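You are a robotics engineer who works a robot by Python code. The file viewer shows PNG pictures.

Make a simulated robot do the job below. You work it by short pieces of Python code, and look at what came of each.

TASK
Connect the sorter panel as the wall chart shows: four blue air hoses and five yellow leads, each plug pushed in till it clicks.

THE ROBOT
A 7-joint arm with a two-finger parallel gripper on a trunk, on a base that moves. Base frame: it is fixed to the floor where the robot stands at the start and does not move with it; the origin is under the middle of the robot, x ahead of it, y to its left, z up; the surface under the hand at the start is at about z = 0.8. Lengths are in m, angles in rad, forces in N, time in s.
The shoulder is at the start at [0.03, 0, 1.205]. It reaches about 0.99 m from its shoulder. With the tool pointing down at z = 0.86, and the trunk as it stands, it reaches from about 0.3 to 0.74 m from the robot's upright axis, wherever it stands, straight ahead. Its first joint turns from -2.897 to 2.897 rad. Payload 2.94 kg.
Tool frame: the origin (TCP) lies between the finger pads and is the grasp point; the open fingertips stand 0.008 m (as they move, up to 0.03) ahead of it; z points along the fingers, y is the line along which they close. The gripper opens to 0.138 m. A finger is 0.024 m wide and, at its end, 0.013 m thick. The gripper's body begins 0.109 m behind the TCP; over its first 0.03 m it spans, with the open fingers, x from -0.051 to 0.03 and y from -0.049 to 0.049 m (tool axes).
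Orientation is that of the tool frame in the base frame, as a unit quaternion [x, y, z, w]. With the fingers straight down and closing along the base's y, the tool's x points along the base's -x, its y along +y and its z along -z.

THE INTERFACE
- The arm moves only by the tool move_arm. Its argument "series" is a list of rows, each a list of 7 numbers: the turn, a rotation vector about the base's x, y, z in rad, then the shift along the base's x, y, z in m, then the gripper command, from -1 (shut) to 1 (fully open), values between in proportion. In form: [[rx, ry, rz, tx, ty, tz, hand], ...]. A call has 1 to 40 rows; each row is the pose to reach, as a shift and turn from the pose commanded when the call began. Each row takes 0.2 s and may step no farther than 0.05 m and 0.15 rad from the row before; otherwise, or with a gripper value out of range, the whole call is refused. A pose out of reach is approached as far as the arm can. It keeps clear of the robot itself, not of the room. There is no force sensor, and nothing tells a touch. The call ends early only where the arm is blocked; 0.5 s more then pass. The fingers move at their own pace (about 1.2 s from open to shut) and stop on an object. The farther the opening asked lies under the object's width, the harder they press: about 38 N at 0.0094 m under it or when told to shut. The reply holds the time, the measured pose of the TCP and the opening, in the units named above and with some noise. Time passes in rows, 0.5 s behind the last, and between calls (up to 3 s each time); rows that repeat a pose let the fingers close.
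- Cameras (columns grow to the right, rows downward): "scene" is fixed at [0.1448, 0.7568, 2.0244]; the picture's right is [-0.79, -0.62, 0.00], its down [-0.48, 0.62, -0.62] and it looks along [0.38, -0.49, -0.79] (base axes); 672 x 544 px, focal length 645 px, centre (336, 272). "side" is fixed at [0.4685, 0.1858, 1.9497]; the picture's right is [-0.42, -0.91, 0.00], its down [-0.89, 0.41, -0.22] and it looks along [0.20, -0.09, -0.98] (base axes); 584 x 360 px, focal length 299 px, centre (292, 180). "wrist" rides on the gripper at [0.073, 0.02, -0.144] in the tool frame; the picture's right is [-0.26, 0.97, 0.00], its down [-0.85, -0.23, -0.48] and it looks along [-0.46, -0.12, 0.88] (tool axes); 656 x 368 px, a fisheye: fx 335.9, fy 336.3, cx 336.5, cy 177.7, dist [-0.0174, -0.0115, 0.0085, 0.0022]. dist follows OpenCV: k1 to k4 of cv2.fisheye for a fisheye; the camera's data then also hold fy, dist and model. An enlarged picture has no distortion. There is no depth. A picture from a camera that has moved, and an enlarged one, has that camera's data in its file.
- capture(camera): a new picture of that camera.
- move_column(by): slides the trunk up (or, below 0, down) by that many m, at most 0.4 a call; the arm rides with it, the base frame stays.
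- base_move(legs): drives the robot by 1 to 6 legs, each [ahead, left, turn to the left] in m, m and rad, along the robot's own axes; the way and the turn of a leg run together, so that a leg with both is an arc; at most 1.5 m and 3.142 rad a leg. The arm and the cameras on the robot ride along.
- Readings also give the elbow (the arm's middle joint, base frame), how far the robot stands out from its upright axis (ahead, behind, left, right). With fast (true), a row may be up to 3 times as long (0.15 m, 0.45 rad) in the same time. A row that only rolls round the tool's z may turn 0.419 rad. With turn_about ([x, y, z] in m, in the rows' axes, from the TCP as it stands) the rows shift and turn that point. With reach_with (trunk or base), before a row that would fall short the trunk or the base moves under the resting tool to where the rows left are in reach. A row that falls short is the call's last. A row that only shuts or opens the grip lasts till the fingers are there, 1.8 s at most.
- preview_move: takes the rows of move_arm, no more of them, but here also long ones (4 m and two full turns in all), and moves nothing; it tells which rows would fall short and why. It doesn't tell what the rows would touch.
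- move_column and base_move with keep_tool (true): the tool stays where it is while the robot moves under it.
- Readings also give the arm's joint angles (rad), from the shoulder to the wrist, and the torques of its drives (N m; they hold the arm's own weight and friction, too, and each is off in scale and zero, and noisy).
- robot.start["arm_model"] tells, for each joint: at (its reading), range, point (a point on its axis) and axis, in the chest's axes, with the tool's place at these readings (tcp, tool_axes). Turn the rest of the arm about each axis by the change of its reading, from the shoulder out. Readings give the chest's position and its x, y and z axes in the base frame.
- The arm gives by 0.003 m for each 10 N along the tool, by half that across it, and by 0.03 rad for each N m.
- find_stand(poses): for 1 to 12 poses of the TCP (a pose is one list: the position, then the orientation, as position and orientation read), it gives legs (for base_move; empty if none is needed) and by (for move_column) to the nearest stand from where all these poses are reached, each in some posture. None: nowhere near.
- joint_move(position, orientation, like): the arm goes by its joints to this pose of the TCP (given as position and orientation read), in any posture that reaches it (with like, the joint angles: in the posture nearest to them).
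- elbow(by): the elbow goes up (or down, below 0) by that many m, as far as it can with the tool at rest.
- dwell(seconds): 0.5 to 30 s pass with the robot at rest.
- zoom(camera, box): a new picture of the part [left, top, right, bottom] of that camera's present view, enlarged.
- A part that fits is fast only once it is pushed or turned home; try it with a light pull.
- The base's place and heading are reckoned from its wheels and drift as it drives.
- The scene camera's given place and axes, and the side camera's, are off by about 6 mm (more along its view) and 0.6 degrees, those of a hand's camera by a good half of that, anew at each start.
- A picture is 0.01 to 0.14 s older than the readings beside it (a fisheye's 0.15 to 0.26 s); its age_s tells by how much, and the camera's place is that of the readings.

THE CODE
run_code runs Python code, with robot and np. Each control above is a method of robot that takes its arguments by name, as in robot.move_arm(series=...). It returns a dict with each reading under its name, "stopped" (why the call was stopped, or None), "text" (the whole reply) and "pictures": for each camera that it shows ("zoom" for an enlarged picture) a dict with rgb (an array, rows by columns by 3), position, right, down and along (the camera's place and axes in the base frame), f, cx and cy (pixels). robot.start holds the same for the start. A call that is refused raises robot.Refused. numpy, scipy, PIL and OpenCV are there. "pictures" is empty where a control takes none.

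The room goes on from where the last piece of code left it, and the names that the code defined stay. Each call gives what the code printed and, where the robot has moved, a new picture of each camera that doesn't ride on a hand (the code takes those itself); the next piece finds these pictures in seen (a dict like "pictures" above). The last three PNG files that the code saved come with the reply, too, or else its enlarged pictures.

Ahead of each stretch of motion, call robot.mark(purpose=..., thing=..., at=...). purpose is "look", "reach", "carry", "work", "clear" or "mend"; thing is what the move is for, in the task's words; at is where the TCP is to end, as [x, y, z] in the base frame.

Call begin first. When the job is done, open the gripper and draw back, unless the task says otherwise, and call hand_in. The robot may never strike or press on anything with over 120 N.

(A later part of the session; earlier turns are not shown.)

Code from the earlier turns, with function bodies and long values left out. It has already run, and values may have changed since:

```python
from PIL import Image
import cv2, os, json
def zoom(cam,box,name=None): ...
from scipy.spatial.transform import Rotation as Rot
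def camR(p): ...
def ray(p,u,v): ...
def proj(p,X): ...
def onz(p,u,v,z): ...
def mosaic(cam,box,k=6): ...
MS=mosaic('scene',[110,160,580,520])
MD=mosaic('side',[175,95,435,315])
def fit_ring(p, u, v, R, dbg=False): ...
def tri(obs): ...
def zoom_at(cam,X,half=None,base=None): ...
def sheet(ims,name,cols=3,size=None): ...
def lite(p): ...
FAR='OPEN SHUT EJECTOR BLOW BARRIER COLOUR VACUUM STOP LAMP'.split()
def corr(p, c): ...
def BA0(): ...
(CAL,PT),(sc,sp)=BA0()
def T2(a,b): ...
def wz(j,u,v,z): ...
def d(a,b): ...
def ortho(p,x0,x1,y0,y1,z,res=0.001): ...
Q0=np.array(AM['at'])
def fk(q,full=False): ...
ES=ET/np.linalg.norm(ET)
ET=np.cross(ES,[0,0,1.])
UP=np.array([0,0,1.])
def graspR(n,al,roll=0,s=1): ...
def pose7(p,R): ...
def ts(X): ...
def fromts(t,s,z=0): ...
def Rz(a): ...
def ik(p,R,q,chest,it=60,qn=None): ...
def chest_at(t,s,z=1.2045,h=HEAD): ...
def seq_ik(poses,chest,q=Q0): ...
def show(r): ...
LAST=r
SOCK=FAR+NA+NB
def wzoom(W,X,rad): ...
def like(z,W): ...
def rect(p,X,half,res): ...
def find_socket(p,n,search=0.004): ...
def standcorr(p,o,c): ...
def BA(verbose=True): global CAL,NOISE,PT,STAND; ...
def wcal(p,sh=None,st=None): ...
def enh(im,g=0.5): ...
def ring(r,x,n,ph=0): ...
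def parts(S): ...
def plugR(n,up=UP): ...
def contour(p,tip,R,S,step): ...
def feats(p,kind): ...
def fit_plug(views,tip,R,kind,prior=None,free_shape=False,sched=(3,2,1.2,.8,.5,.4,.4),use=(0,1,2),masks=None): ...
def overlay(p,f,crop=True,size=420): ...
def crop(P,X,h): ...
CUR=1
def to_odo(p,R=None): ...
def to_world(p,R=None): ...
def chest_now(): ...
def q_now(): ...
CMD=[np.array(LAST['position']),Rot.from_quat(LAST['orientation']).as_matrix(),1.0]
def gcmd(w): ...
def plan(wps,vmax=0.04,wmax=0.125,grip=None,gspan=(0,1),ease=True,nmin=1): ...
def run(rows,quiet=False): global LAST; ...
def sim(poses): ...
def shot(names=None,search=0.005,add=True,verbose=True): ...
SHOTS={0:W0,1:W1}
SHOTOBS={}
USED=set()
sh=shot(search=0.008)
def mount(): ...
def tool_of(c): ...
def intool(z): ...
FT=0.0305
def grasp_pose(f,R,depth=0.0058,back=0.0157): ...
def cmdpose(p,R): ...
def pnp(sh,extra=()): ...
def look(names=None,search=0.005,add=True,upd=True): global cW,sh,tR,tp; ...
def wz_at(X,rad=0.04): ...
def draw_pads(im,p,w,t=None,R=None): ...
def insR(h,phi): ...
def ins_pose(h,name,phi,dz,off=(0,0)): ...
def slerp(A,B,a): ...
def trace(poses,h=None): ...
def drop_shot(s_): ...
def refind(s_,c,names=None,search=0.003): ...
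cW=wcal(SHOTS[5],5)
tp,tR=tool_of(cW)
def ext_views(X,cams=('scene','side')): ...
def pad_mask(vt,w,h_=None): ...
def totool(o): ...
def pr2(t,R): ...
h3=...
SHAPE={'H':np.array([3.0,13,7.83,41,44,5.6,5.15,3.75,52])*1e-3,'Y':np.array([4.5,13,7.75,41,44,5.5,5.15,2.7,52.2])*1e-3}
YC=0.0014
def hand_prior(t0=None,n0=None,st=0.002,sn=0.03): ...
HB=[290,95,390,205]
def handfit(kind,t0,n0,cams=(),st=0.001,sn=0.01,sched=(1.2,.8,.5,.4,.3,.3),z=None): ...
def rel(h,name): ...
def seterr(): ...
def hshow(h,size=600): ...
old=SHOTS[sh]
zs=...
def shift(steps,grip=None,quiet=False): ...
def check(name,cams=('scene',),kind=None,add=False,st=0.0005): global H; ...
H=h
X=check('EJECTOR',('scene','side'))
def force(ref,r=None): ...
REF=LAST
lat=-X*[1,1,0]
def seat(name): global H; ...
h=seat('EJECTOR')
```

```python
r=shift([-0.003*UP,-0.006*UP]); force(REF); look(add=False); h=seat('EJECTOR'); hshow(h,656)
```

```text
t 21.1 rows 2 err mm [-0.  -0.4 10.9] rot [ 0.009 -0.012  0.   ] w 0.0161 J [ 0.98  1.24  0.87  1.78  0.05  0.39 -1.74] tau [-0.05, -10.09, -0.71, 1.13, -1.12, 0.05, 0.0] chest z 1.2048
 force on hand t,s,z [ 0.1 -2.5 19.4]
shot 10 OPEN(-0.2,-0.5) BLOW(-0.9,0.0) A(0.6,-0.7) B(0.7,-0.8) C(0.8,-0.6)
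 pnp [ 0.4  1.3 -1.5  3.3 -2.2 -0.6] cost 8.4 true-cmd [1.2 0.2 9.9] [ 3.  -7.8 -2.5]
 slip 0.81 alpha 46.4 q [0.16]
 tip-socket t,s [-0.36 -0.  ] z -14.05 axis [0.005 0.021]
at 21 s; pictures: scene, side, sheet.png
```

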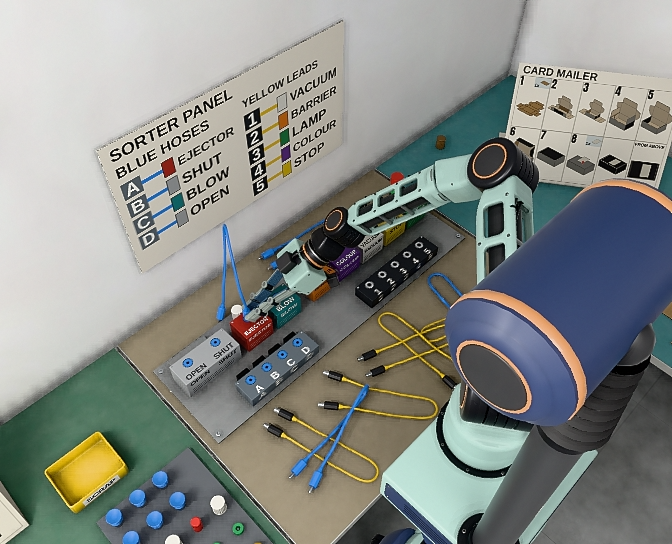

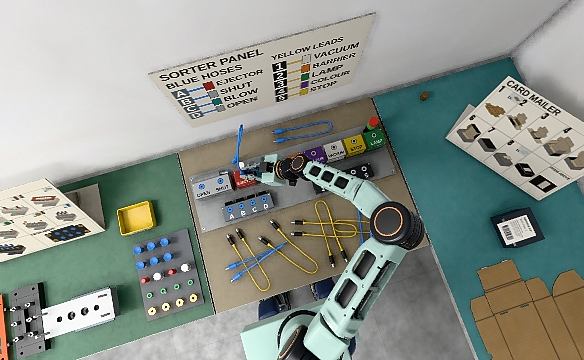

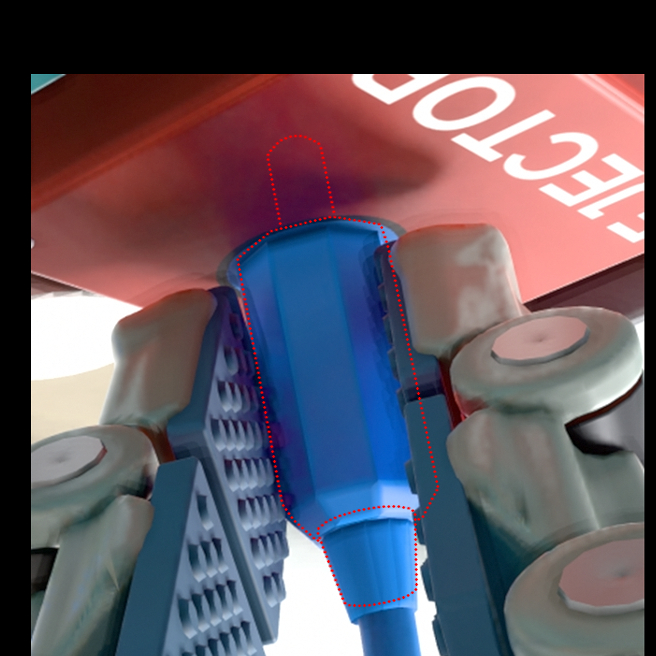

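```python
robot.mark(purpose='work',thing='light pull on the hose plug in EJECTOR',at=list(map(float,CMD[0]+0.0115*UP)))
r=shift([0.006*UP,0.0115*UP]); force(REF); look(add=False); rel(H,'EJECTOR'); 
H['vs']=[intool(robot.zoom(camera='wrist',box=HB)['pictures']['zoom'])]
zs=zoom('scene',[190,205,300,345]); zd=zoom('side',[205,110,295,195])
sheet([overlay(H['vs'][0],H,size=544),zs,cv2.resize(zd['rgb'],(882,544))[:,100:760]],'sheet',cols=3,size=600)
```

```text
t 21.7 rows 2 err mm [ 0.3 -0.2 -0.3] rot [ 0.    -0.002 -0.004] w 0.0161 J [ 0.97  1.23  0.87  1.79  0.05  0.39 -1.73] tau [0.23, -15.86, 7.77, -0.17, 0.85, 0.74, -0.01] chest z 1.2049
 force on hand t,s,z [ 0.5 -1.8 -0.7]
shot 11 OPEN(-0.7,4.9) BLOW(-0.3,1.3) A(-1.9,2.5) B(-1.7,1.8)
 pnp [-1.1 -0.3  0.5  0.9 -3.2  0.5] cost 4.7 true-cmd [ 1.4  0.4 -1.3] [-3.1 -1.6 -4.1]
 tip-socket t,s [-0.16 -0.21] z -13.13 axis [ 0.001 -0.002]
at 22 s; pictures: scene, side, sheet.png
```

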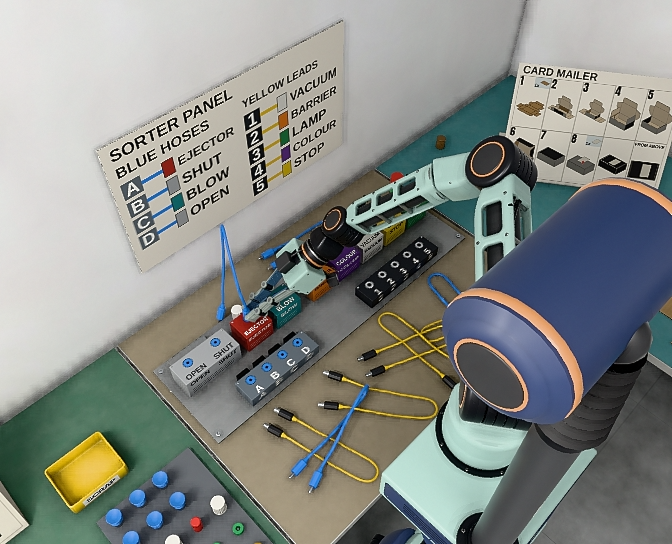

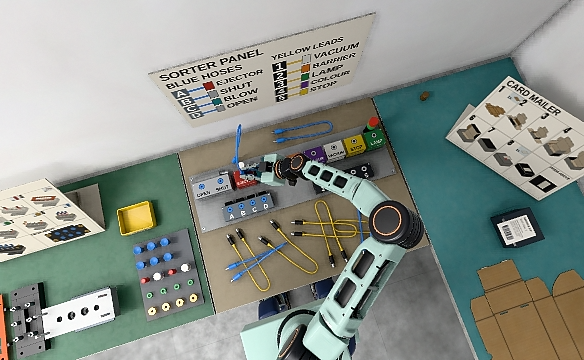

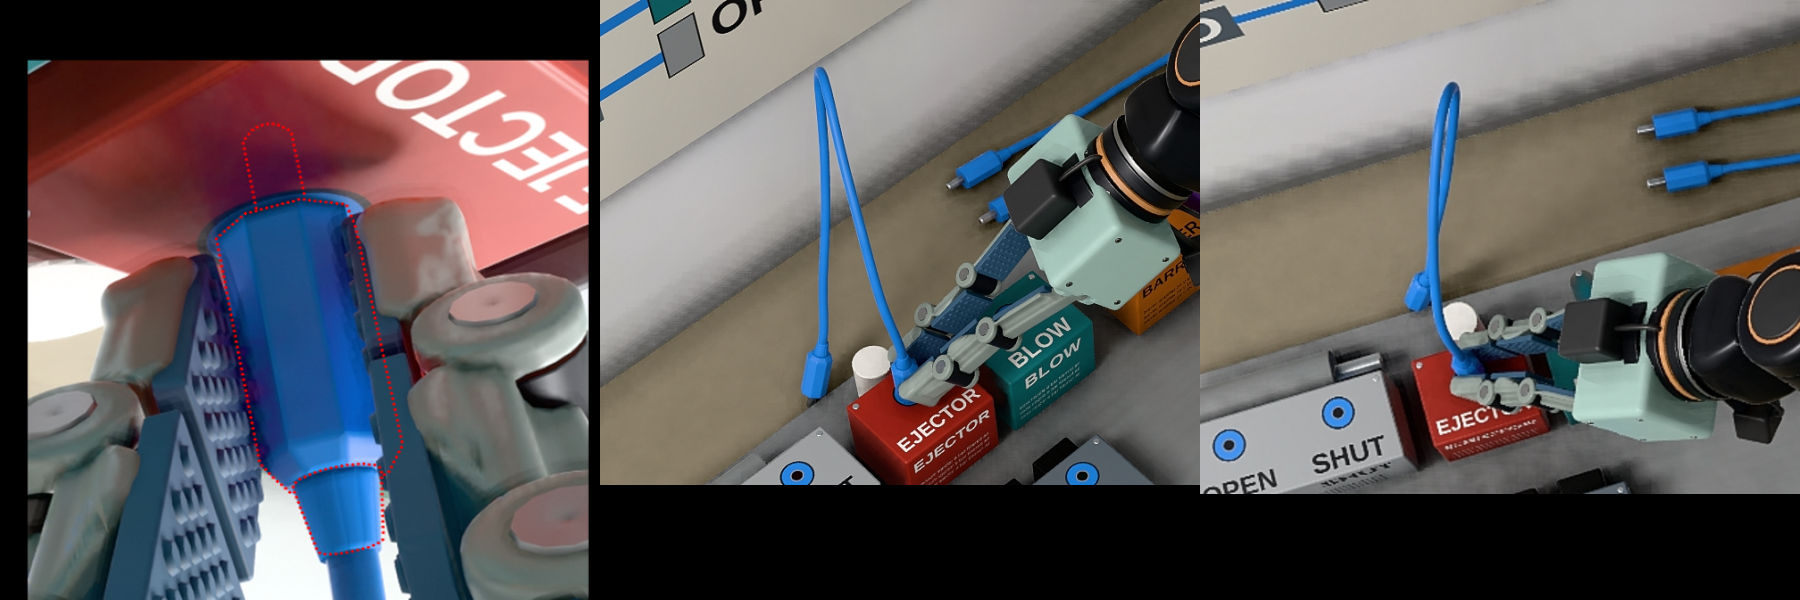

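```python
r=shift([0.002*UP]); force(REF); look(add=False); rel(H,'EJECTOR')
czs=corr(zs,CAL['scene']); czd=corr(zd,CAL['side'])
def sz(u,v): return np.array([(u-600)*672/600,v*672/600])
def dz(u,v): return np.array([((u-1200)*660/600+100)*584/882,v*660/600*584/882])
tail=tri([(czs,sz(822,343)),(czd,dz(1425,272))]); sho=tri([(czs,sz(813,393)),(czd,dz(1416,302))]); print(tail,sho)
top=tri([(czs,sz(821,70)),(czd,dz(1453,86))]); print('top',ts(top[0]),top)
n=sho[0]-tail[0]; n/=np.linalg.norm(n); t0=tail[0]+0.052*n
V=ext_views(tail[0]+0.026*n)+[wz_at(tail[0]+0.026*n)]
def multi(V,t0,n,kind,up=None,**kw):
    best=None
    for ro in (0,15,30):
        R0=plugR(n,up if up is not None else (UP if abs(n[2])<0.7 else ET))@Rot.from_rotvec([np.radians(ro),0,0]).as_matrix()
        f=fit_plug(V,t0,R0,kind,**kw)
        if best is None or sum(f['q'])>sum(best['q']): best=f
    best['vs']=V; n=best['R'][:,0]; print(' plug tip t,s',ts(best['tip']).round(4),'z',best['tip'][2].round(4),'n t,s',ts(n).round(3),'nz',n[2].round(3),'q',best['q']); return best
f=multi(V,t0,n,'H',sched=(4,3,2,1.2,.8,.5,.4)); print(f['R']); hshow(f)
```

```text
t 22.4 rows 1 err mm [ 0.4  0.  -2.2] rot [-0.002  0.002 -0.005] w 0.0161 J [ 0.97  1.22  0.86  1.79  0.05  0.39 -1.73] tau [-0.18, -17.69, 10.25, 0.35, 1.18, 1.24, 0.01] chest z 1.2033
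 force on hand t,s,z [ 1.8 -2.1 -6.4]
shot 12 OPEN(0.6,2.9) BLOW(0.9,1.8) A(0.2,2.6) B(0.2,2.4)
 pnp [-0.5 -0.8 -1.2 -0.8 -0.5 -0.6] cost 2.8 true-cmd [ 1.5  0.5 -3.3] [-3.9 -0.7 -3.9]
 tip-socket t,s [-0.14 -0.14] z -13.18 axis [ 0.    -0.003]
(array([0.8658, 0.2447, 0.8475]), [np.float64(0.0012255652922829089), np.float64(0.0012255652922831032)]) (array([0.8633, 0.2609, 0.8104]), [np.float64(7.534667726817483e-05), np.float64(7.534667726795231e-05)])
top [0.8646 0.2926] (array([0.895 , 0.1793, 1.0319]), [np.float64(0.0001317223739984641), np.float64(0.00013172237399836775)])
 plug tip t,s [0.8221 0.3741] z 0.7993 n t,s [-0.076  0.403] nz -0.912 q [0.58, 0.41, 0.31]
[[-0.0237  0.6194  0.7847]
 [ 0.4096  0.7221 -0.5576]
 [-0.912   0.3082 -0.2708]]
at 22 s; pictures: scene, side, sheet.png
```

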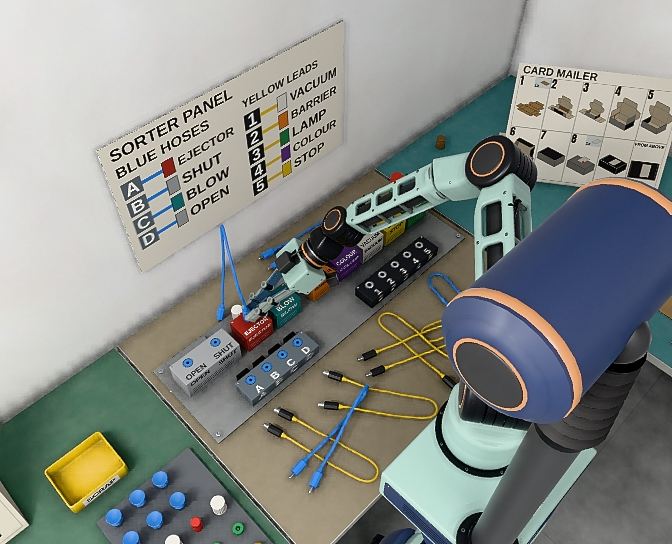

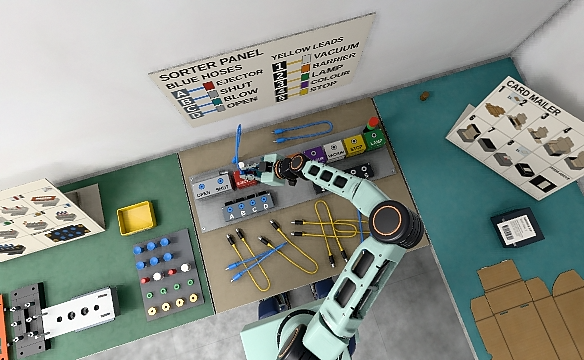

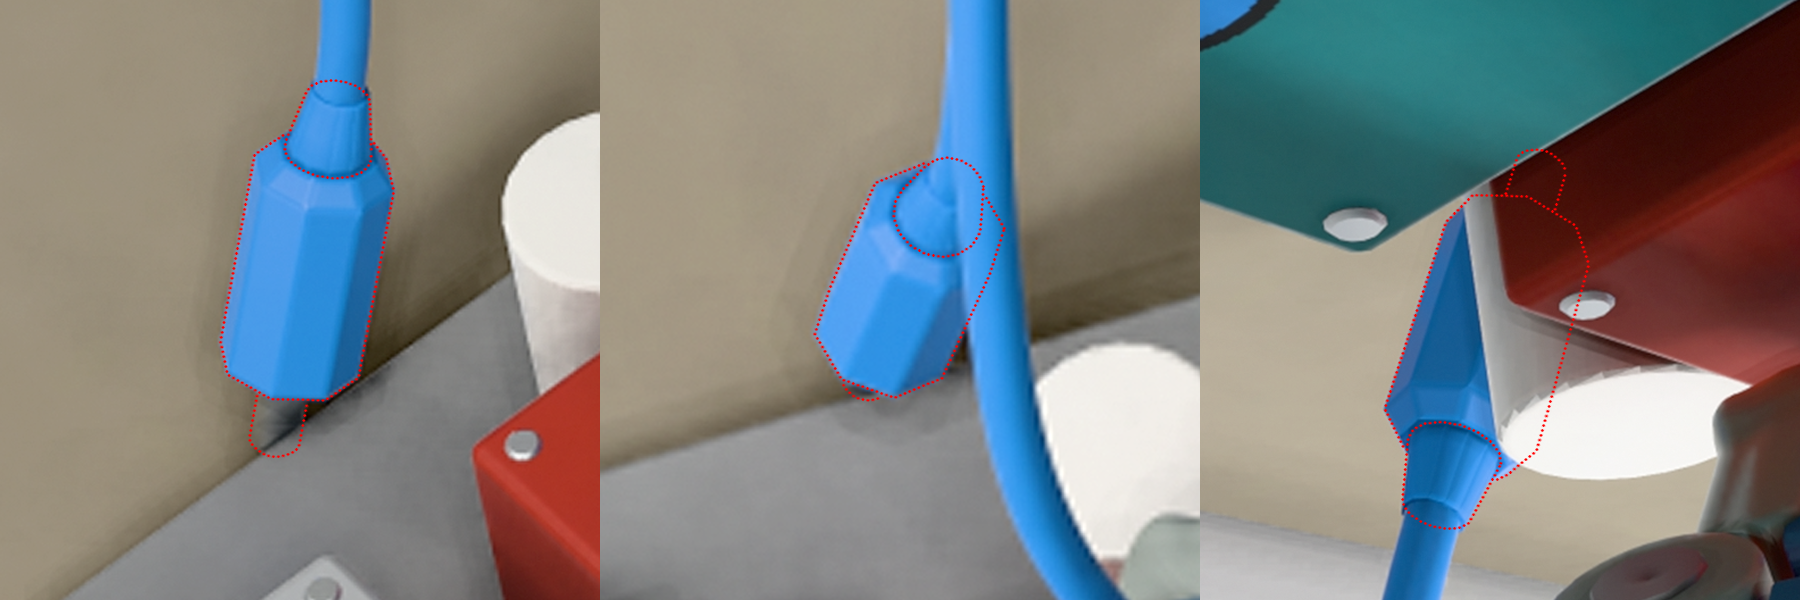

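```python
cMD=corr(MD,CAL['side']); cMS=corr(MS,CAL['scene']); ZF_=PT['OPEN'][2]; ZN=PT['A'][2]
for nm,pts,z in [('OS',[(102,537),(320,472),(338,563),(120,627)],ZF_),('EJ',[(349,462),(458,430),(477,520),(368,552)],ZF_),('BL',[(479,423),(589,391),(609,481),(498,513)],ZF_),('BAR',[(646,375),(753,344),(775,432),(667,464)],ZF_),('LAMP',[(1132,230),(1236,200),(1262,288),(1157,319)],ZF_),('MA',[(281,674),(571,587),(589,667),(298,756)],ZN),('MB',[(824,510),(1168,406),(1192,485),(846,590)],ZN),('plate',[(163,827),(83,491),(1329,469),(1222,174)],0.803)]:
    print(nm,[ts(onz(cMD,u,v,z)).round(3).tolist() for u,v in pts])
for n_,a_,b_ in [('lamp top',(1196,152),(1340,77)),('silencer',(396,420),(592,693)),('nozzle',(521,372),(724,567)),('valve D far-left corner',(499,587),(808,833)),('cyl end',(263,455),(440,823))]:
    X_,e=T2(a_,b_); print(n_,ts(X_).round(4),X_[2].round(4),np.round(e,4))
print({n:np.r_[ts(PT[n]),PT[n][2]].round(4).tolist() for n in SOCK}); print([ (n,PT[n][2].round(4)) for n in PT if n[0] in 'Y'][:4])
```

```text
OS [[0.768, 0.536], [0.768, 0.396], [0.708, 0.4], [0.71, 0.538]]
EJ [[0.769, 0.377], [0.768, 0.306], [0.709, 0.31], [0.709, 0.38]]
BL [[0.769, 0.292], [0.768, 0.22], [0.708, 0.224], [0.709, 0.296]]
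BAR [[0.768, 0.182], [0.767, 0.111], [0.708, 0.116], [0.708, 0.187]]
LAMP [[0.767, -0.146], [0.767, -0.217], [0.705, -0.211], [0.706, -0.14]]
MA [[0.657, 0.455], [0.656, 0.267], [0.604, 0.27], [0.604, 0.458]]
MB [[0.655, 0.099], [0.655, -0.135], [0.601, -0.131], [0.602, 0.101]]
plate [[0.591, 0.557], [0.819, 0.556], [0.589, -0.232], [0.804, -0.239]]
lamp top [ 0.7885 -0.1835] 0.9103 [0.0001 0.0001]
silencer [0.7873 0.3417] 0.8569 [0.0002 0.0002]
nozzle [0.787  0.2571] 0.8787 [0.0001 0.0001]
valve D far-left corner [0.6703 0.3105] 0.8305 [0.0003 0.0003]
cyl end [0.7974 0.4311] 0.8303 [0.0014 0.0014]
{'OPEN': [0.7498, 0.5031, 0.8596], 'SHUT': [0.7496, 0.4312, 0.8596], 'EJECTOR': [0.7494, 0.3422, 0.8596], 'BLOW': [0.7492, 0.2572, 0.8596], 'BARRIER': [0.7489, 0.1471, 0.8596], 'COLOUR': [0.7488, 0.0651, 0.8596], 'VACUUM': [0.7486, -0.0169, 0.8596], 'STOP': [0.7483, -0.099, 0.8596], 'LAMP': [0.7483, -0.181, 0.8596], 'A': [0.6396, 0.4285, 0.8346], 'B': [0.6395, 0.3844, 0.8346], 'C': [0.6394, 0.3404, 0.8346], 'D': [0.6393, 0.2964, 0.8346], 'n1': [0.6388, 0.0704, 0.8346], 'n2': [0.6387, 0.0264, 0.8346], 'n3': [0.6385, -0.0177, 0.8346], 'n4': [0.6385, -0.0616, 0.8346], 'n5': [0.6383, -0.1057, 0.8346]}
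[('Y1a', np.float64(0.8055)), ('Y1b', np.float64(0.8053)), ('Y2a', np.float64(0.8051)), ('Y2b', np.float64(0.8055))]
at 22 s; pictures: none, as the robot has not moved
```

```python
ZT=0.7985
BOX={'plate':(.590,.819,-.235,.557,.8045),'OS':(.708,.769,.395,.539,.8594),'EJ':(.708,.769,.306,.379,.8594),'BL':(.708,.769,.221,.294,.8594),'MA':(.603,.657,.267,.458,.8344),'valves':(.657,.672,.28,.445,.831),'MB':(.601,.656,-.135,.101,.8344),'cyl':(.769,.803,.43,.53,.842),'rod':(.78,.797,.392,.43,.834)}
for n_ in FAR[4:]: s_=ts(PT[n_])[1]; BOX[n_]=(.707,.768,s_-.0365,s_+.0365,.8594)
CYL={'silencer':(.7873,.3417,.0125,.857),'nozzle':(.787,.2571,.008,.879),'tower':(.7885,-.1835,.016,.911)}
CAPS={}   # name -> (polyline in world, radius)
def segdist(P,L):
    A=L[:-1];B=L[1:]; d=B-A; w=np.clip(((P[:,None]-A)*d).sum(-1)/np.maximum((d*d).sum(-1),1e-12),0,1)
    return np.linalg.norm(P[:,None]-A-w[...,None]*d,axis=-1).min(1)
def sdf(P,skip=()):
    t=P@ET; s=P@ES; z=P[:,2]; o={'table':z-ZT,'wall':0.944-t}
    for n,(t0,t1,s0,s1,zt_) in BOX.items():
        d=np.stack([np.maximum(t0-t,t-t1),np.maximum(s0-s,s-s1),z-zt_],1); o[n]=np.linalg.norm(np.maximum(d,0),axis=1)+np.minimum(d.max(1),0)
    for n,(t0,s0,r_,zt_) in CYL.items():
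        d=np.stack([np.hypot(t-t0,s-s0)-r_,z-zt_],1); o[n]=np.linalg.norm(np.maximum(d,0),axis=1)+np.minimum(d.max(1),0)
    for n,(L,r_) in CAPS.items():
        if n not in skip: o[n]=segdist(P,L)-r_
    return o
def boxpts(x0,x1,y0,y1,z0,z1,st):
    g=[np.linspace(a,b,max(2,int(np.ceil(abs(b-a)/st))+1)) for a,b in ((x0,x1),(y0,y1),(z0,z1))]; P=np.stack(np.meshgrid(*g,indexing='ij'),-1); m=np.ones(P.shape[:3],bool); m[1:-1,1:-1,1:-1]=False; return P[m]
from functools import lru_cache
@lru_cache(50)
def handpts(w):
    P=[];Rr=[];N=[]
    def add(p,r_,n): p=np.atleast_2d(np.array(p,float)); P.append(p); Rr.append(np.full(len(p),r_)); N.extend([n]*len(p))
    for sg in (-1,1):
        add(boxpts(-.011,.011,sg*(w/2+.001),sg*(w/2+.012),-.04,FT-.001,.007)+[0,YC,0],.001,'finger')
        for z in (-.006,-.046): add([[x,YC+sg*(w/2+.0135),z] for x in (-.007,0,.007)],.0098,'knuckle')
        add([[x,sg*(w/2+.0135+(0.034-w/2-.0135)*a),-.046-.064*a] for a in np.linspace(0,1,7) for x in (-.005,.005)],.011,'link')
    add(boxpts(-.027,.027,-.045,.045,-.175,-.113,.015),.004,'body'); add(boxpts(-.066,-.03,-.018,.018,-.163,-.127,.018),.004,'box')
    add([[.078,.025,-.157]],.028,'cam'); add([[.05,.015,-.17],[.06,.02,-.185]],.014,'cam')
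    add([[0,0,z] for z in (-.19,-.21,-.235)],.046,'wrist'); add([[0,0,-.272]],.062,'wrist')
    return np.concatenate(P),np.concatenate(Rr),np.array(N)
def clear(p,R,w,skip=(),extra=None,k=3):
    P,r_,N=handpts(round(w,3))
    if extra is not None: P=np.r_[P,extra[0]]; r_=np.r_[r_,extra[1]]; N=np.r_[N,['plug']*len(extra[0])]
    o=sdf(p+P@R.T,skip); L=sorted((float((d-r_).min()),n,str(N[(d-r_).argmin()])) for n,d in o.items() if n not in skip)
    return [(round(a*1000,1),b,c) for a,b,c in L[:k]]
def pathclear(poses,w,skip=(),h=None,k=4,sub=3):
    best={}; ex=None
    if h is not None: ex=(np.array([h['tip']-a*h['R'][:,0] for a in (.003,.01,.02,.03,.04)]),np.array([.003,.004,.0085,.0085,.0085]))
    ps=[to_world(CMD[0],CMD[1])]+list(poses)
    for i,((pa,Ra),(pb,Rb)) in enumerate(zip(ps,ps[1:])):
        for a in np.arange(1,sub+1)/sub:
            for d,n,part in clear(pa+(pb-pa)*a,slerp(Ra,Rb,a),w,skip,ex,k=8):
                if n not in best or d<best[n][0]: best[n]=(d,n,part,i)
    print(' clear',sorted(best.values())[:k])
def seatplug(n): CAPS['P'+n]=(np.array([PT[n]+0.006*UP,PT[n]+0.032*UP]),0.0085); USED.add(n)
def trace_cable(pairs,va,vb):
    return np.array([tri([(va,a),(vb,b)])[0] for a,b in pairs])
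def graspR2(n,al,phi):
    """lean side given by azimuth phi (as for insR), for a plug that is not level"""
    L=-np.cos(np.radians(phi))*ET+np.sin(np.radians(phi))*ES; u=L-n*(L@n); u/=np.linalg.norm(u); al=np.radians(al)
    z=np.cos(al)*n-np.sin(al)*u; x=np.sin(al)*n+np.cos(al)*u; return np.array([x,np.cross(z,x),z]).T
def flat_off(f,R):
    a=np.arctan2(R[:,1]@f['R'][:,2],R[:,1]@f['R'][:,1]); return np.degrees((a+np.pi/8)%(np.pi/4)-np.pi/8)
seatplug('EJECTOR')
e0=PT['EJECTOR']; CAPS['c1']=(np.array([e0+.04*UP,fromts(.757,.341,.925),fromts(.785,.33,.97),fromts(.835,.305,1.02),top[0],fromts(.876,.295,1.01),fromts(.855,.32,.93),f['tip']-0.065*f['R'][:,0]]),0.0035)
for al in (40,47):
  for phi in (30,45,60,70,80,90,100,110):
    R=graspR2(f['R'][:,0],al,phi); p=grasp_pose(f,R,depth=0.007,back=0.0165); q,e=seq_ik([(p,R)],chest_now(),Q0)[0]
    print(al,phi,'flat',round(flat_off(f,R)),q.round(2),round(e,4),clear(p,R,0.026))
```

```text
40 30 flat -3 [-0.11  0.93  0.01  1.81  0.22 -0.13  0.5 ] 0.0 [(-17.8, 'silencer', 'knuckle'), (-12.4, 'PEJECTOR', 'link'), (-10.5, 'c1', 'link')]
40 45 flat 12 [-0.37  0.97 -0.24  1.68  0.05  0.12  1.06] 0.0 [(-13.7, 'silencer', 'knuckle'), (-5.3, 'c1', 'link'), (1.7, 'PEJECTOR', 'link')]
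40 60 flat -17 [-0.37  1.02 -0.21  1.48 -0.19  0.44  1.53] 0.0 [(-7.6, 'silencer', 'knuckle'), (1.6, 'c1', 'box'), (9.6, 'EJ', 'knuckle')]
40 70 flat -7 [-0.33  1.08 -0.14  1.31 -0.25  0.68  1.7 ] 0.0 [(-2.1, 'silencer', 'knuckle'), (8.3, 'c1', 'box'), (12.8, 'EJ', 'knuckle')]
40 80 flat 4 [-0.29  1.17 -0.09  1.09 -0.24  0.92  1.82] 0.0 [(3.9, 'silencer', 'knuckle'), (13.9, 'rod', 'finger'), (14.8, 'plate', 'finger')]
40 90 flat 15 [-0.26  1.3  -0.07  0.82 -0.21  1.18  1.91] 0.0 [(6.3, 'silencer', 'finger'), (10.8, 'rod', 'finger'), (15.7, 'plate', 'finger')]
40 100 flat -19 [-0.22  1.61 -0.04  0.19 -0.18  1.6   1.97] 0.0005 [(-2.7, 'wall', 'wrist'), (9.2, 'silencer', 'finger'), (10.6, 'rod', 'finger')]
40 110 flat -8 [-0.2   1.54 -0.03  0.33 -0.14  1.61  2.11] 0.0312 [(-37.1, 'wall', 'wrist'), (11.0, 'rod', 'finger'), (12.8, 'silencer', 'finger')]
47 30 flat -3 [-0.29  0.95 -0.14  1.87  0.22 -0.29  0.64] 0.0 [(-18.6, 'silencer', 'knuckle'), (-15.8, 'PEJECTOR', 'link'), (-10.8, 'c1', 'link')]
47 45 flat 12 [-0.57  1.02 -0.42  1.72 -0.04  0.04  1.32] 0.0 [(-13.7, 'silencer', 'knuckle'), (1.7, 'PEJECTOR', 'link'), (2.5, 'c1', 'link')]
47 60 flat -17 [-0.48  1.05 -0.28  1.5  -0.37  0.43  1.78] 0.0 [(-5.8, 'silencer', 'knuckle'), (8.6, 'EJ', 'knuckle'), (10.3, 'plate', 'finger')]
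47 70 flat -7 [-0.39  1.11 -0.16  1.3  -0.41  0.71  1.89] 0.0 [(0.2, 'silencer', 'knuckle'), (12.1, 'EJ', 'knuckle'), (12.2, 'plate', 'finger')]
47 80 flat 4 [-0.34  1.21 -0.09  1.06 -0.38  0.97  1.94] 0.0 [(4.3, 'silencer', 'finger'), (12.7, 'rod', 'finger'), (14.1, 'plate', 'finger')]
47 90 flat 15 [-0.3   1.37 -0.05  0.72 -0.32  1.27  1.98] 0.0 [(5.8, 'silencer', 'finger'), (10.5, 'rod', 'finger'), (15.0, 'plate', 'finger')]
47 100 flat -19 [-0.26  1.66 -0.05  0.13 -0.27  1.67  2.  ] 0.0163 [(-6.6, 'wall', 'wrist'), (8.6, 'silencer', 'finger'), (10.3, 'rod', 'finger')]
47 110 flat -8 [-0.24  1.66 -0.04  0.13 -0.21  1.76  2.11] 0.0475 [(-45.4, 'wall', 'wrist'), (11.6, 'rod', 'finger'), (12.2, 'silencer', 'finger')]
at 22 s; pictures: none, as the robot has not moved
```

```python
def toolR(phi,tilt):
    L=-np.cos(np.radians(phi))*ET+np.sin(np.radians(phi))*ES; a=np.radians(tilt); z=-np.cos(a)*UP-np.sin(a)*L; x=np.cos(a)*L-np.sin(a)*UP
    return np.array([x,np.cross(z,x),z]).T
def prev(rows): 
    t_=robot.preview_move(series=rows)['text']; print(' preview:',t_[:400]); return t_.startswith('every')
F2=f; Rg=graspR2(f['R'][:,0],42,82); gp=grasp_pose(f,Rg,depth=0.007,back=0.0165); print(clear(gp,Rg,0.026))
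pc,Rc=to_world(CMD[0],CMD[1])
wps=[(pc-0.05*Rc[:,2],Rc),(fromts(.69,.35,.97),toolR(5,18)),(fromts(.775,.43,.96),toolR(70,16)),(gp-0.09*Rg[:,2],Rg),(gp-0.045*Rg[:,2],Rg)]
rows,poses=plan(wps,grip=gcmd(0.026),gspan=(-1,0)); trace(poses); pathclear(poses,0.026); prev(rows)
```

```text
[(4.7, 'silencer', 'finger'), (12.9, 'rod', 'finger'), (14.8, 'plate', 'finger')]
 rows 26 end J [-0.72  1.37 -1.03  1.05  0.77  1.16  1.37] min margin [1.81 0.69 1.52 0.39 2.09 0.82 1.28] max err 0.0
 clear [(3.2, 'PEJECTOR', 'finger', 0), (9.9, 'EJ', 'finger', 0), (10.2, 'c1', 'finger', 0), (19.4, 'silencer', 'finger', 25)]
 preview: every row is in reach
at 22 s; pictures: scene, side
```

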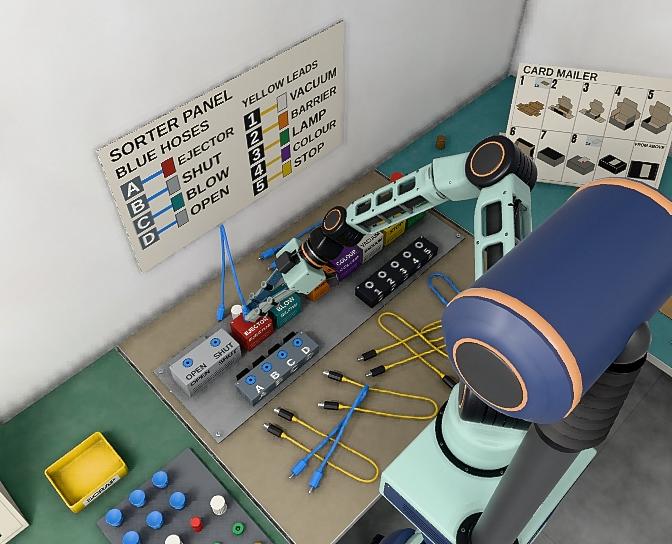

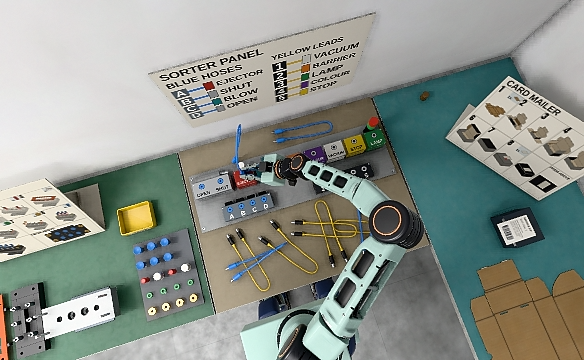

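```python
robot.mark(purpose='clear',thing='hose plug in EJECTOR',at=list(map(float,to_odo(pc-0.05*Rc[:,2]))))
r=shift([-0.002*UP],grip=gcmd(0.026))
f=multi(ext_views(F2['tip']-0.026*F2['R'][:,0]),F2['tip'],F2['R'][:,0],'H',sched=(3,2,1.2,.8,.5,.4)); print(f['tip']-F2['tip'])
if np.linalg.norm(f['tip']-F2['tip'])<0.002:
    rows,poses=plan(wps)
    r=run(rows[:3]) if False else None
    robot.mark(purpose='reach',thing='blue air hose, second plug',at=list(map(float,to_odo(gp))))
    r=run(rows); look(search=0.007); Image.fromarray(SHOTS[sh]['rgb']).save('w.png')
    V=[wz_at(F2['tip']-0.026*F2['R'][:,0])]+ext_views(F2['tip']-0.026*F2['R'][:,0])
    f=multi(V,F2['tip'],F2['R'][:,0],'H',sched=(3,2,1.2,.8,.5,.4)); hshow(f)
```

```text
t 23.2 rows 1 err mm [0.5 0.7 1.9] rot [-0.003 -0.002 -0.003] w 0.0258 J [ 0.97  1.23  0.87  1.79  0.06  0.39 -1.73] tau [0.55, -15.88, 6.93, -0.69, 0.53, 0.19, -0.06] chest z 1.2046
 plug tip t,s [0.8222 0.374 ] z 0.7992 n t,s [-0.072  0.398] nz -0.915 q [0.6, 0.42]
[ 0.0001 -0.0001 -0.0001]
t 28.9 rows 26 err mm [0.7 1.5 1.7] rot [-0.004  0.002 -0.004] w 0.0258 J [-0.7   1.35 -0.98  1.03  0.71  1.16  1.4 ] tau [0.43, -21.88, -7.87, -2.62, -0.64, 0.01, -0.01] chest z 1.2036
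shot 13 SHUT(0.7,2.2) A(1.3,2.2) B(1.3,2.3) C(1.2,2.4) D(1.1,2.4)
 pnp [ 0.2  1.9  1.1  1.3 -1.6 -1. ] cost 6.7 true-cmd [-0.3  0.9  0.9] [ 0.4  3.7 -3.2]
 plug tip t,s [0.8225 0.3739] z 0.7989 n t,s [-0.074  0.401] nz -0.913 q [0.58, 0.01, 0.24]
at 29 s; pictures: scene, side, w.png, sheet.png
```

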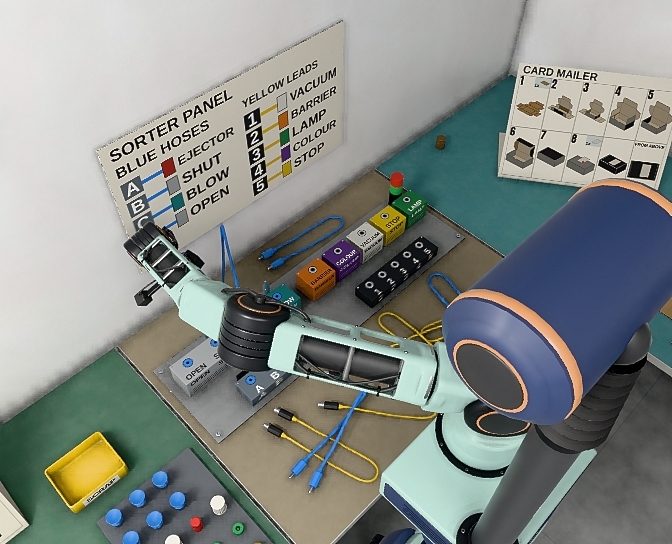

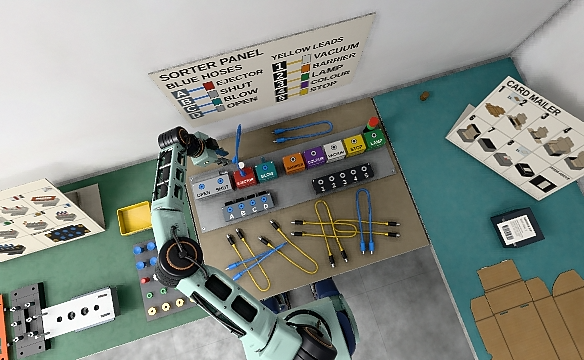

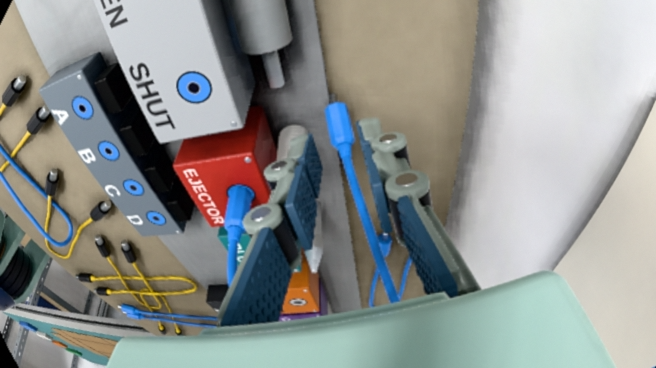

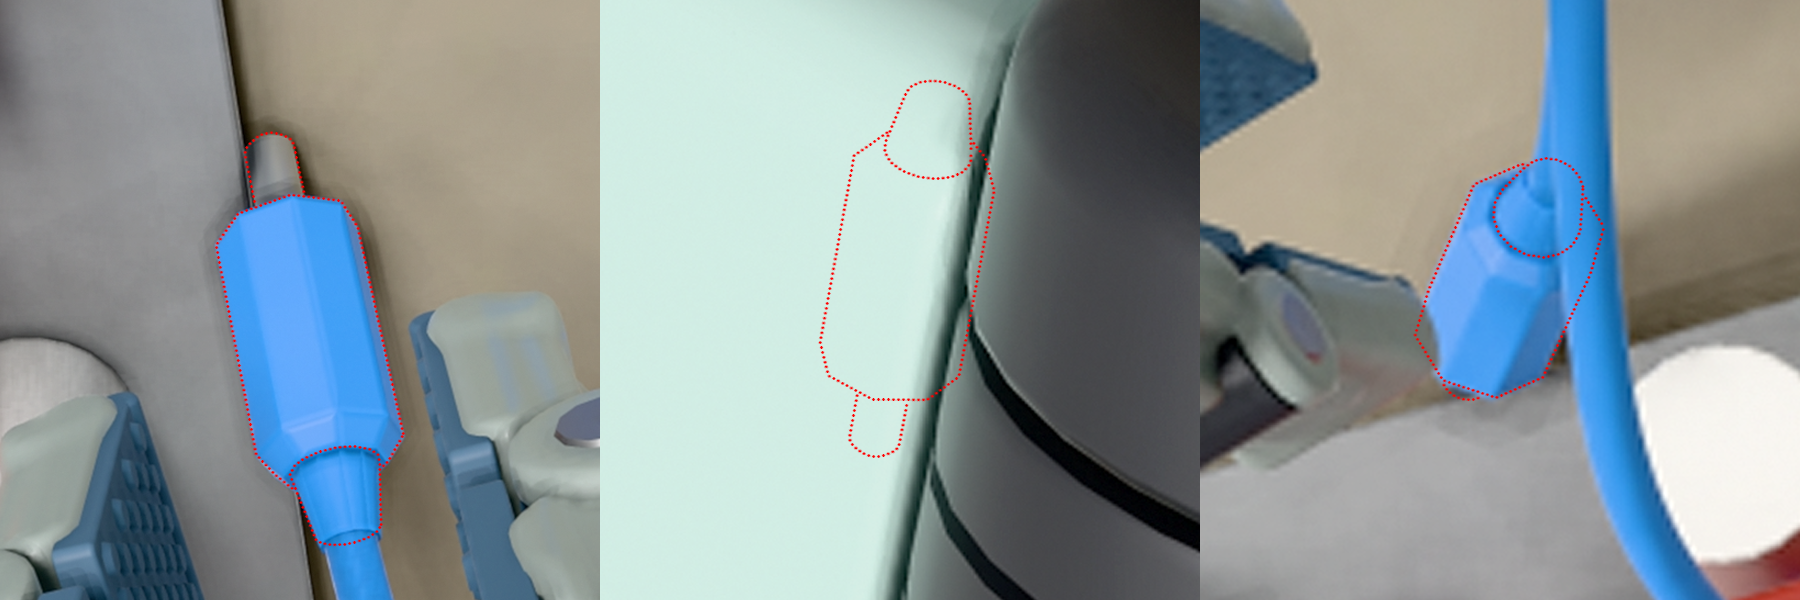

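```python
def gpose(f,R,depth=0.007,back=0.0165): return grasp_pose(f,R,depth,back)-YC*R[:,1]
def close_on(f,gp,Rg,stop=False):
    rows,poses=plan([cmdpose(gp,Rg)],vmax=0.022); rows=rows+[rows[-1][:6]+[-1.0]]
    return run(rows)
def after_grasp(f,cams=()):
    global H
    look(add=False); n0=tR.T@f['R'][:,0]; g0=tR.T@(f['tip']-0.03*f['R'][:,0]-tp); print(' before closing: grip point',(g0*1000).round(1),'n',n0.round(3))
    n0[1]=0; n0/=np.linalg.norm(n0); g0[1]=YC; t0=g0+0.03*n0; print(' expected tip',(t0*1000).round(2),np.degrees(np.arctan2(n0[0],n0[2])).round(1))
    H=handfit(f['kind'],t0,n0,cams=cams,st=0.001,sn=0.01,sched=(2.5,2,1.2,.8,.5,.4,.3)); return H
gp=gpose(f,Rg); print(clear(gp,Rg,0.026)); F2=f
r=close_on(f,gp,Rg); H=after_grasp(f,('side',)); hshow(H)
```

```text
[(3.7, 'silencer', 'finger'), (13.0, 'rod', 'finger'), (14.4, 'plate', 'finger')]
t 30.7 rows 5 err mm [0.6 0.9 0.2] rot [ 0.002 -0.001  0.003] w 0.0162 J [-0.67  1.41 -0.94  1.04  0.73  1.07  1.39] tau [0.99, -21.41, -7.69, -2.67, -0.48, 0.05, 0.05] chest z 1.2036
shot 14 SHUT(1.2,-1.6) A(1.2,-1.6) B(1.1,-1.6) C(1.1,-1.6) D(1.1,-1.7)
 pnp [-1.3 -0.8 -1.2  0.8  0.4  0.2] cost 4.4 true-cmd [-0.3  1.9 -0.2] [ 1.7 -0.1  1.5]
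 before closing: grip point [-6.5  1.2 27. ] n [0.666 0.001 0.746]
 expected tip [13.48  1.4  49.35] 41.8
 hand: tip [13.38  2.22 48.68] alpha 41.2 ny 0.029 q [0.34, 0.08] front gap 1.7 low depth 7.1
at 31 s; pictures: scene, side, sheet.png
```

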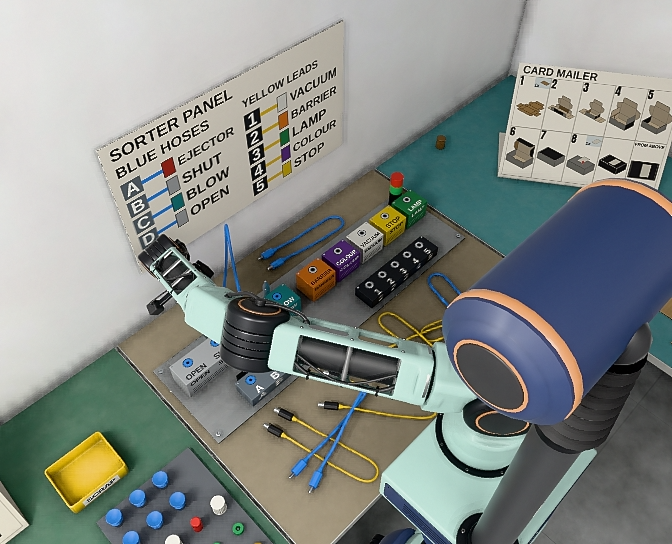

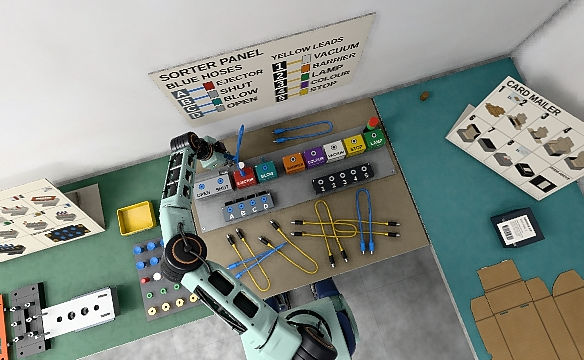

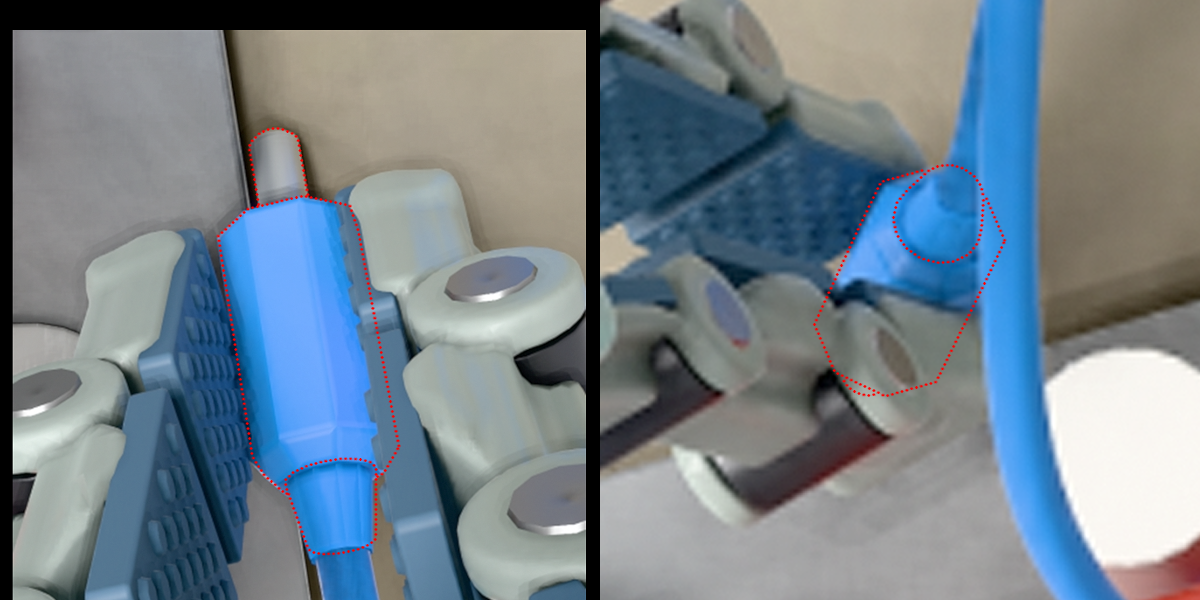

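```python
def tipwp(h,t,s,z,phi,tilt=None):
    R=insR(h,phi) if tilt is None else toolR(phi,tilt); return (fromts(t,s,z)-R@h['tip'],R)
PHI=-40; p2,R2=ins_pose(H,'A',PHI,0.006); pc,Rc=to_world(CMD[0],CMD[1])
wps=[(pc+0.03*UP+0.006*ES+0.003*ET,Rc),tipwp(H,.815,.40,.885,72,24),tipwp(H,.745,.425,.895,30,33),tipwp(H,.66,.43,.878,-25),cmdpose(p2,R2)]
rows,poses=plan(wps); trace(poses,H); pathclear(poses,0.016,skip=('c1','table'),h=H,k=6); ok=prev(rows)
```

```text
rows 21 end J [-0.3   0.78 -0.28  2.43 -0.71 -0.88  0.13] min margin [1.72 0.68 1.55 0.1  2.15 0.92 1.62] max err 0.0
 tip t,s,z [(825, 376, 816), (816, 396, 873), (795, 406, 888), (773, 414, 891), (751, 422, 894), (731, 425, 892), (712, 426, 888), (691, 428, 884), (670, 429, 880), (650, 428, 859), (640, 426, 841)]
 clear [(3.3, 'plate', 'plug', 0), (6.4, 'MA', 'plug', 20), (9.0, 'silencer', 'finger', 0), (14.3, 'rod', 'finger', 0), (18.1, 'valves', 'plug', 20), (22.7, 'EJ', 'knuckle', 0)]
 preview: every row is in reach
at 31 s; pictures: scene, side
```

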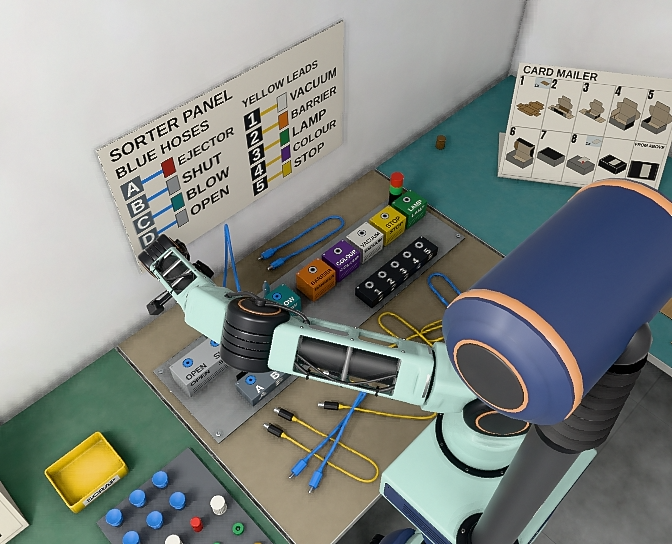

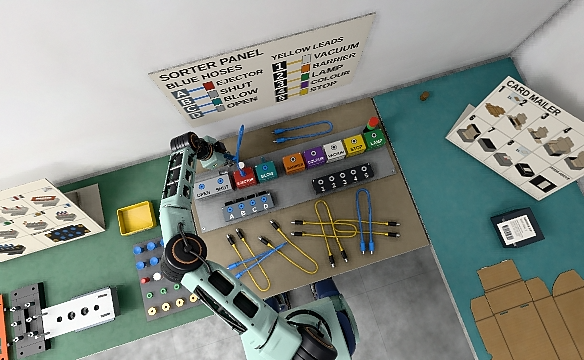

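```python
robot.mark(purpose='carry',thing='blue air hose plug to socket A',at=list(map(float,to_odo(p2))))
r=run(rows); REF=LAST; look(search=0.008); Image.fromarray(SHOTS[sh]['rgb']).save('w.png')
h=handfit('H',H['tip'],H['R'][:,0],st=0.001,sn=0.01); rel(h,'A')
h=handfit('H',H['tip'],H['R'][:,0],cams=('scene','side'),sched=(2,1.2,.8,.5,.4,.3)); X=rel(h,'A'); hshow(h)
```

```text
t 35.5 rows 21 err mm [-1.1  2.2  1.3] rot [0.004 0.001 0.002] w 0.0162 J [-0.33  0.79 -0.31  2.43 -0.72 -0.9   0.16] tau [1.62, -14.18, -2.48, -0.82, 0.14, -0.91, -0.01] chest z 1.2055
shot 15 BLOW(-4.6,2.6) A(-3.3,0.2) B(-3.1,0.5) C(-2.9,1.0) D(-2.7,1.4)
 pnp [-0.8  1.4  0.4 -1.4 -4.6  1. ] cost 8.1 true-cmd [0.6 0.9 1.7] [ 0.6  0.4 -2.7]
 hand: tip [13.3   2.15 49.59] alpha 42.1 ny 0.029 q [0.34] front gap 2.1 low depth 6.0
 tip-socket t,s [ 1.67 -0.61] z 7.19 axis [-0.013 -0.012]
 hand: tip [13.93  2.33 47.73] alpha 42.3 ny 0.026 q [0.34, 0.09, 0.13] front gap 1.1 low depth 7.6
 tip-socket t,s [ 0.27 -1.58] z 8.17 axis [-0.013 -0.016]
at 35 s; pictures: scene, side, w.png, sheet.png
```

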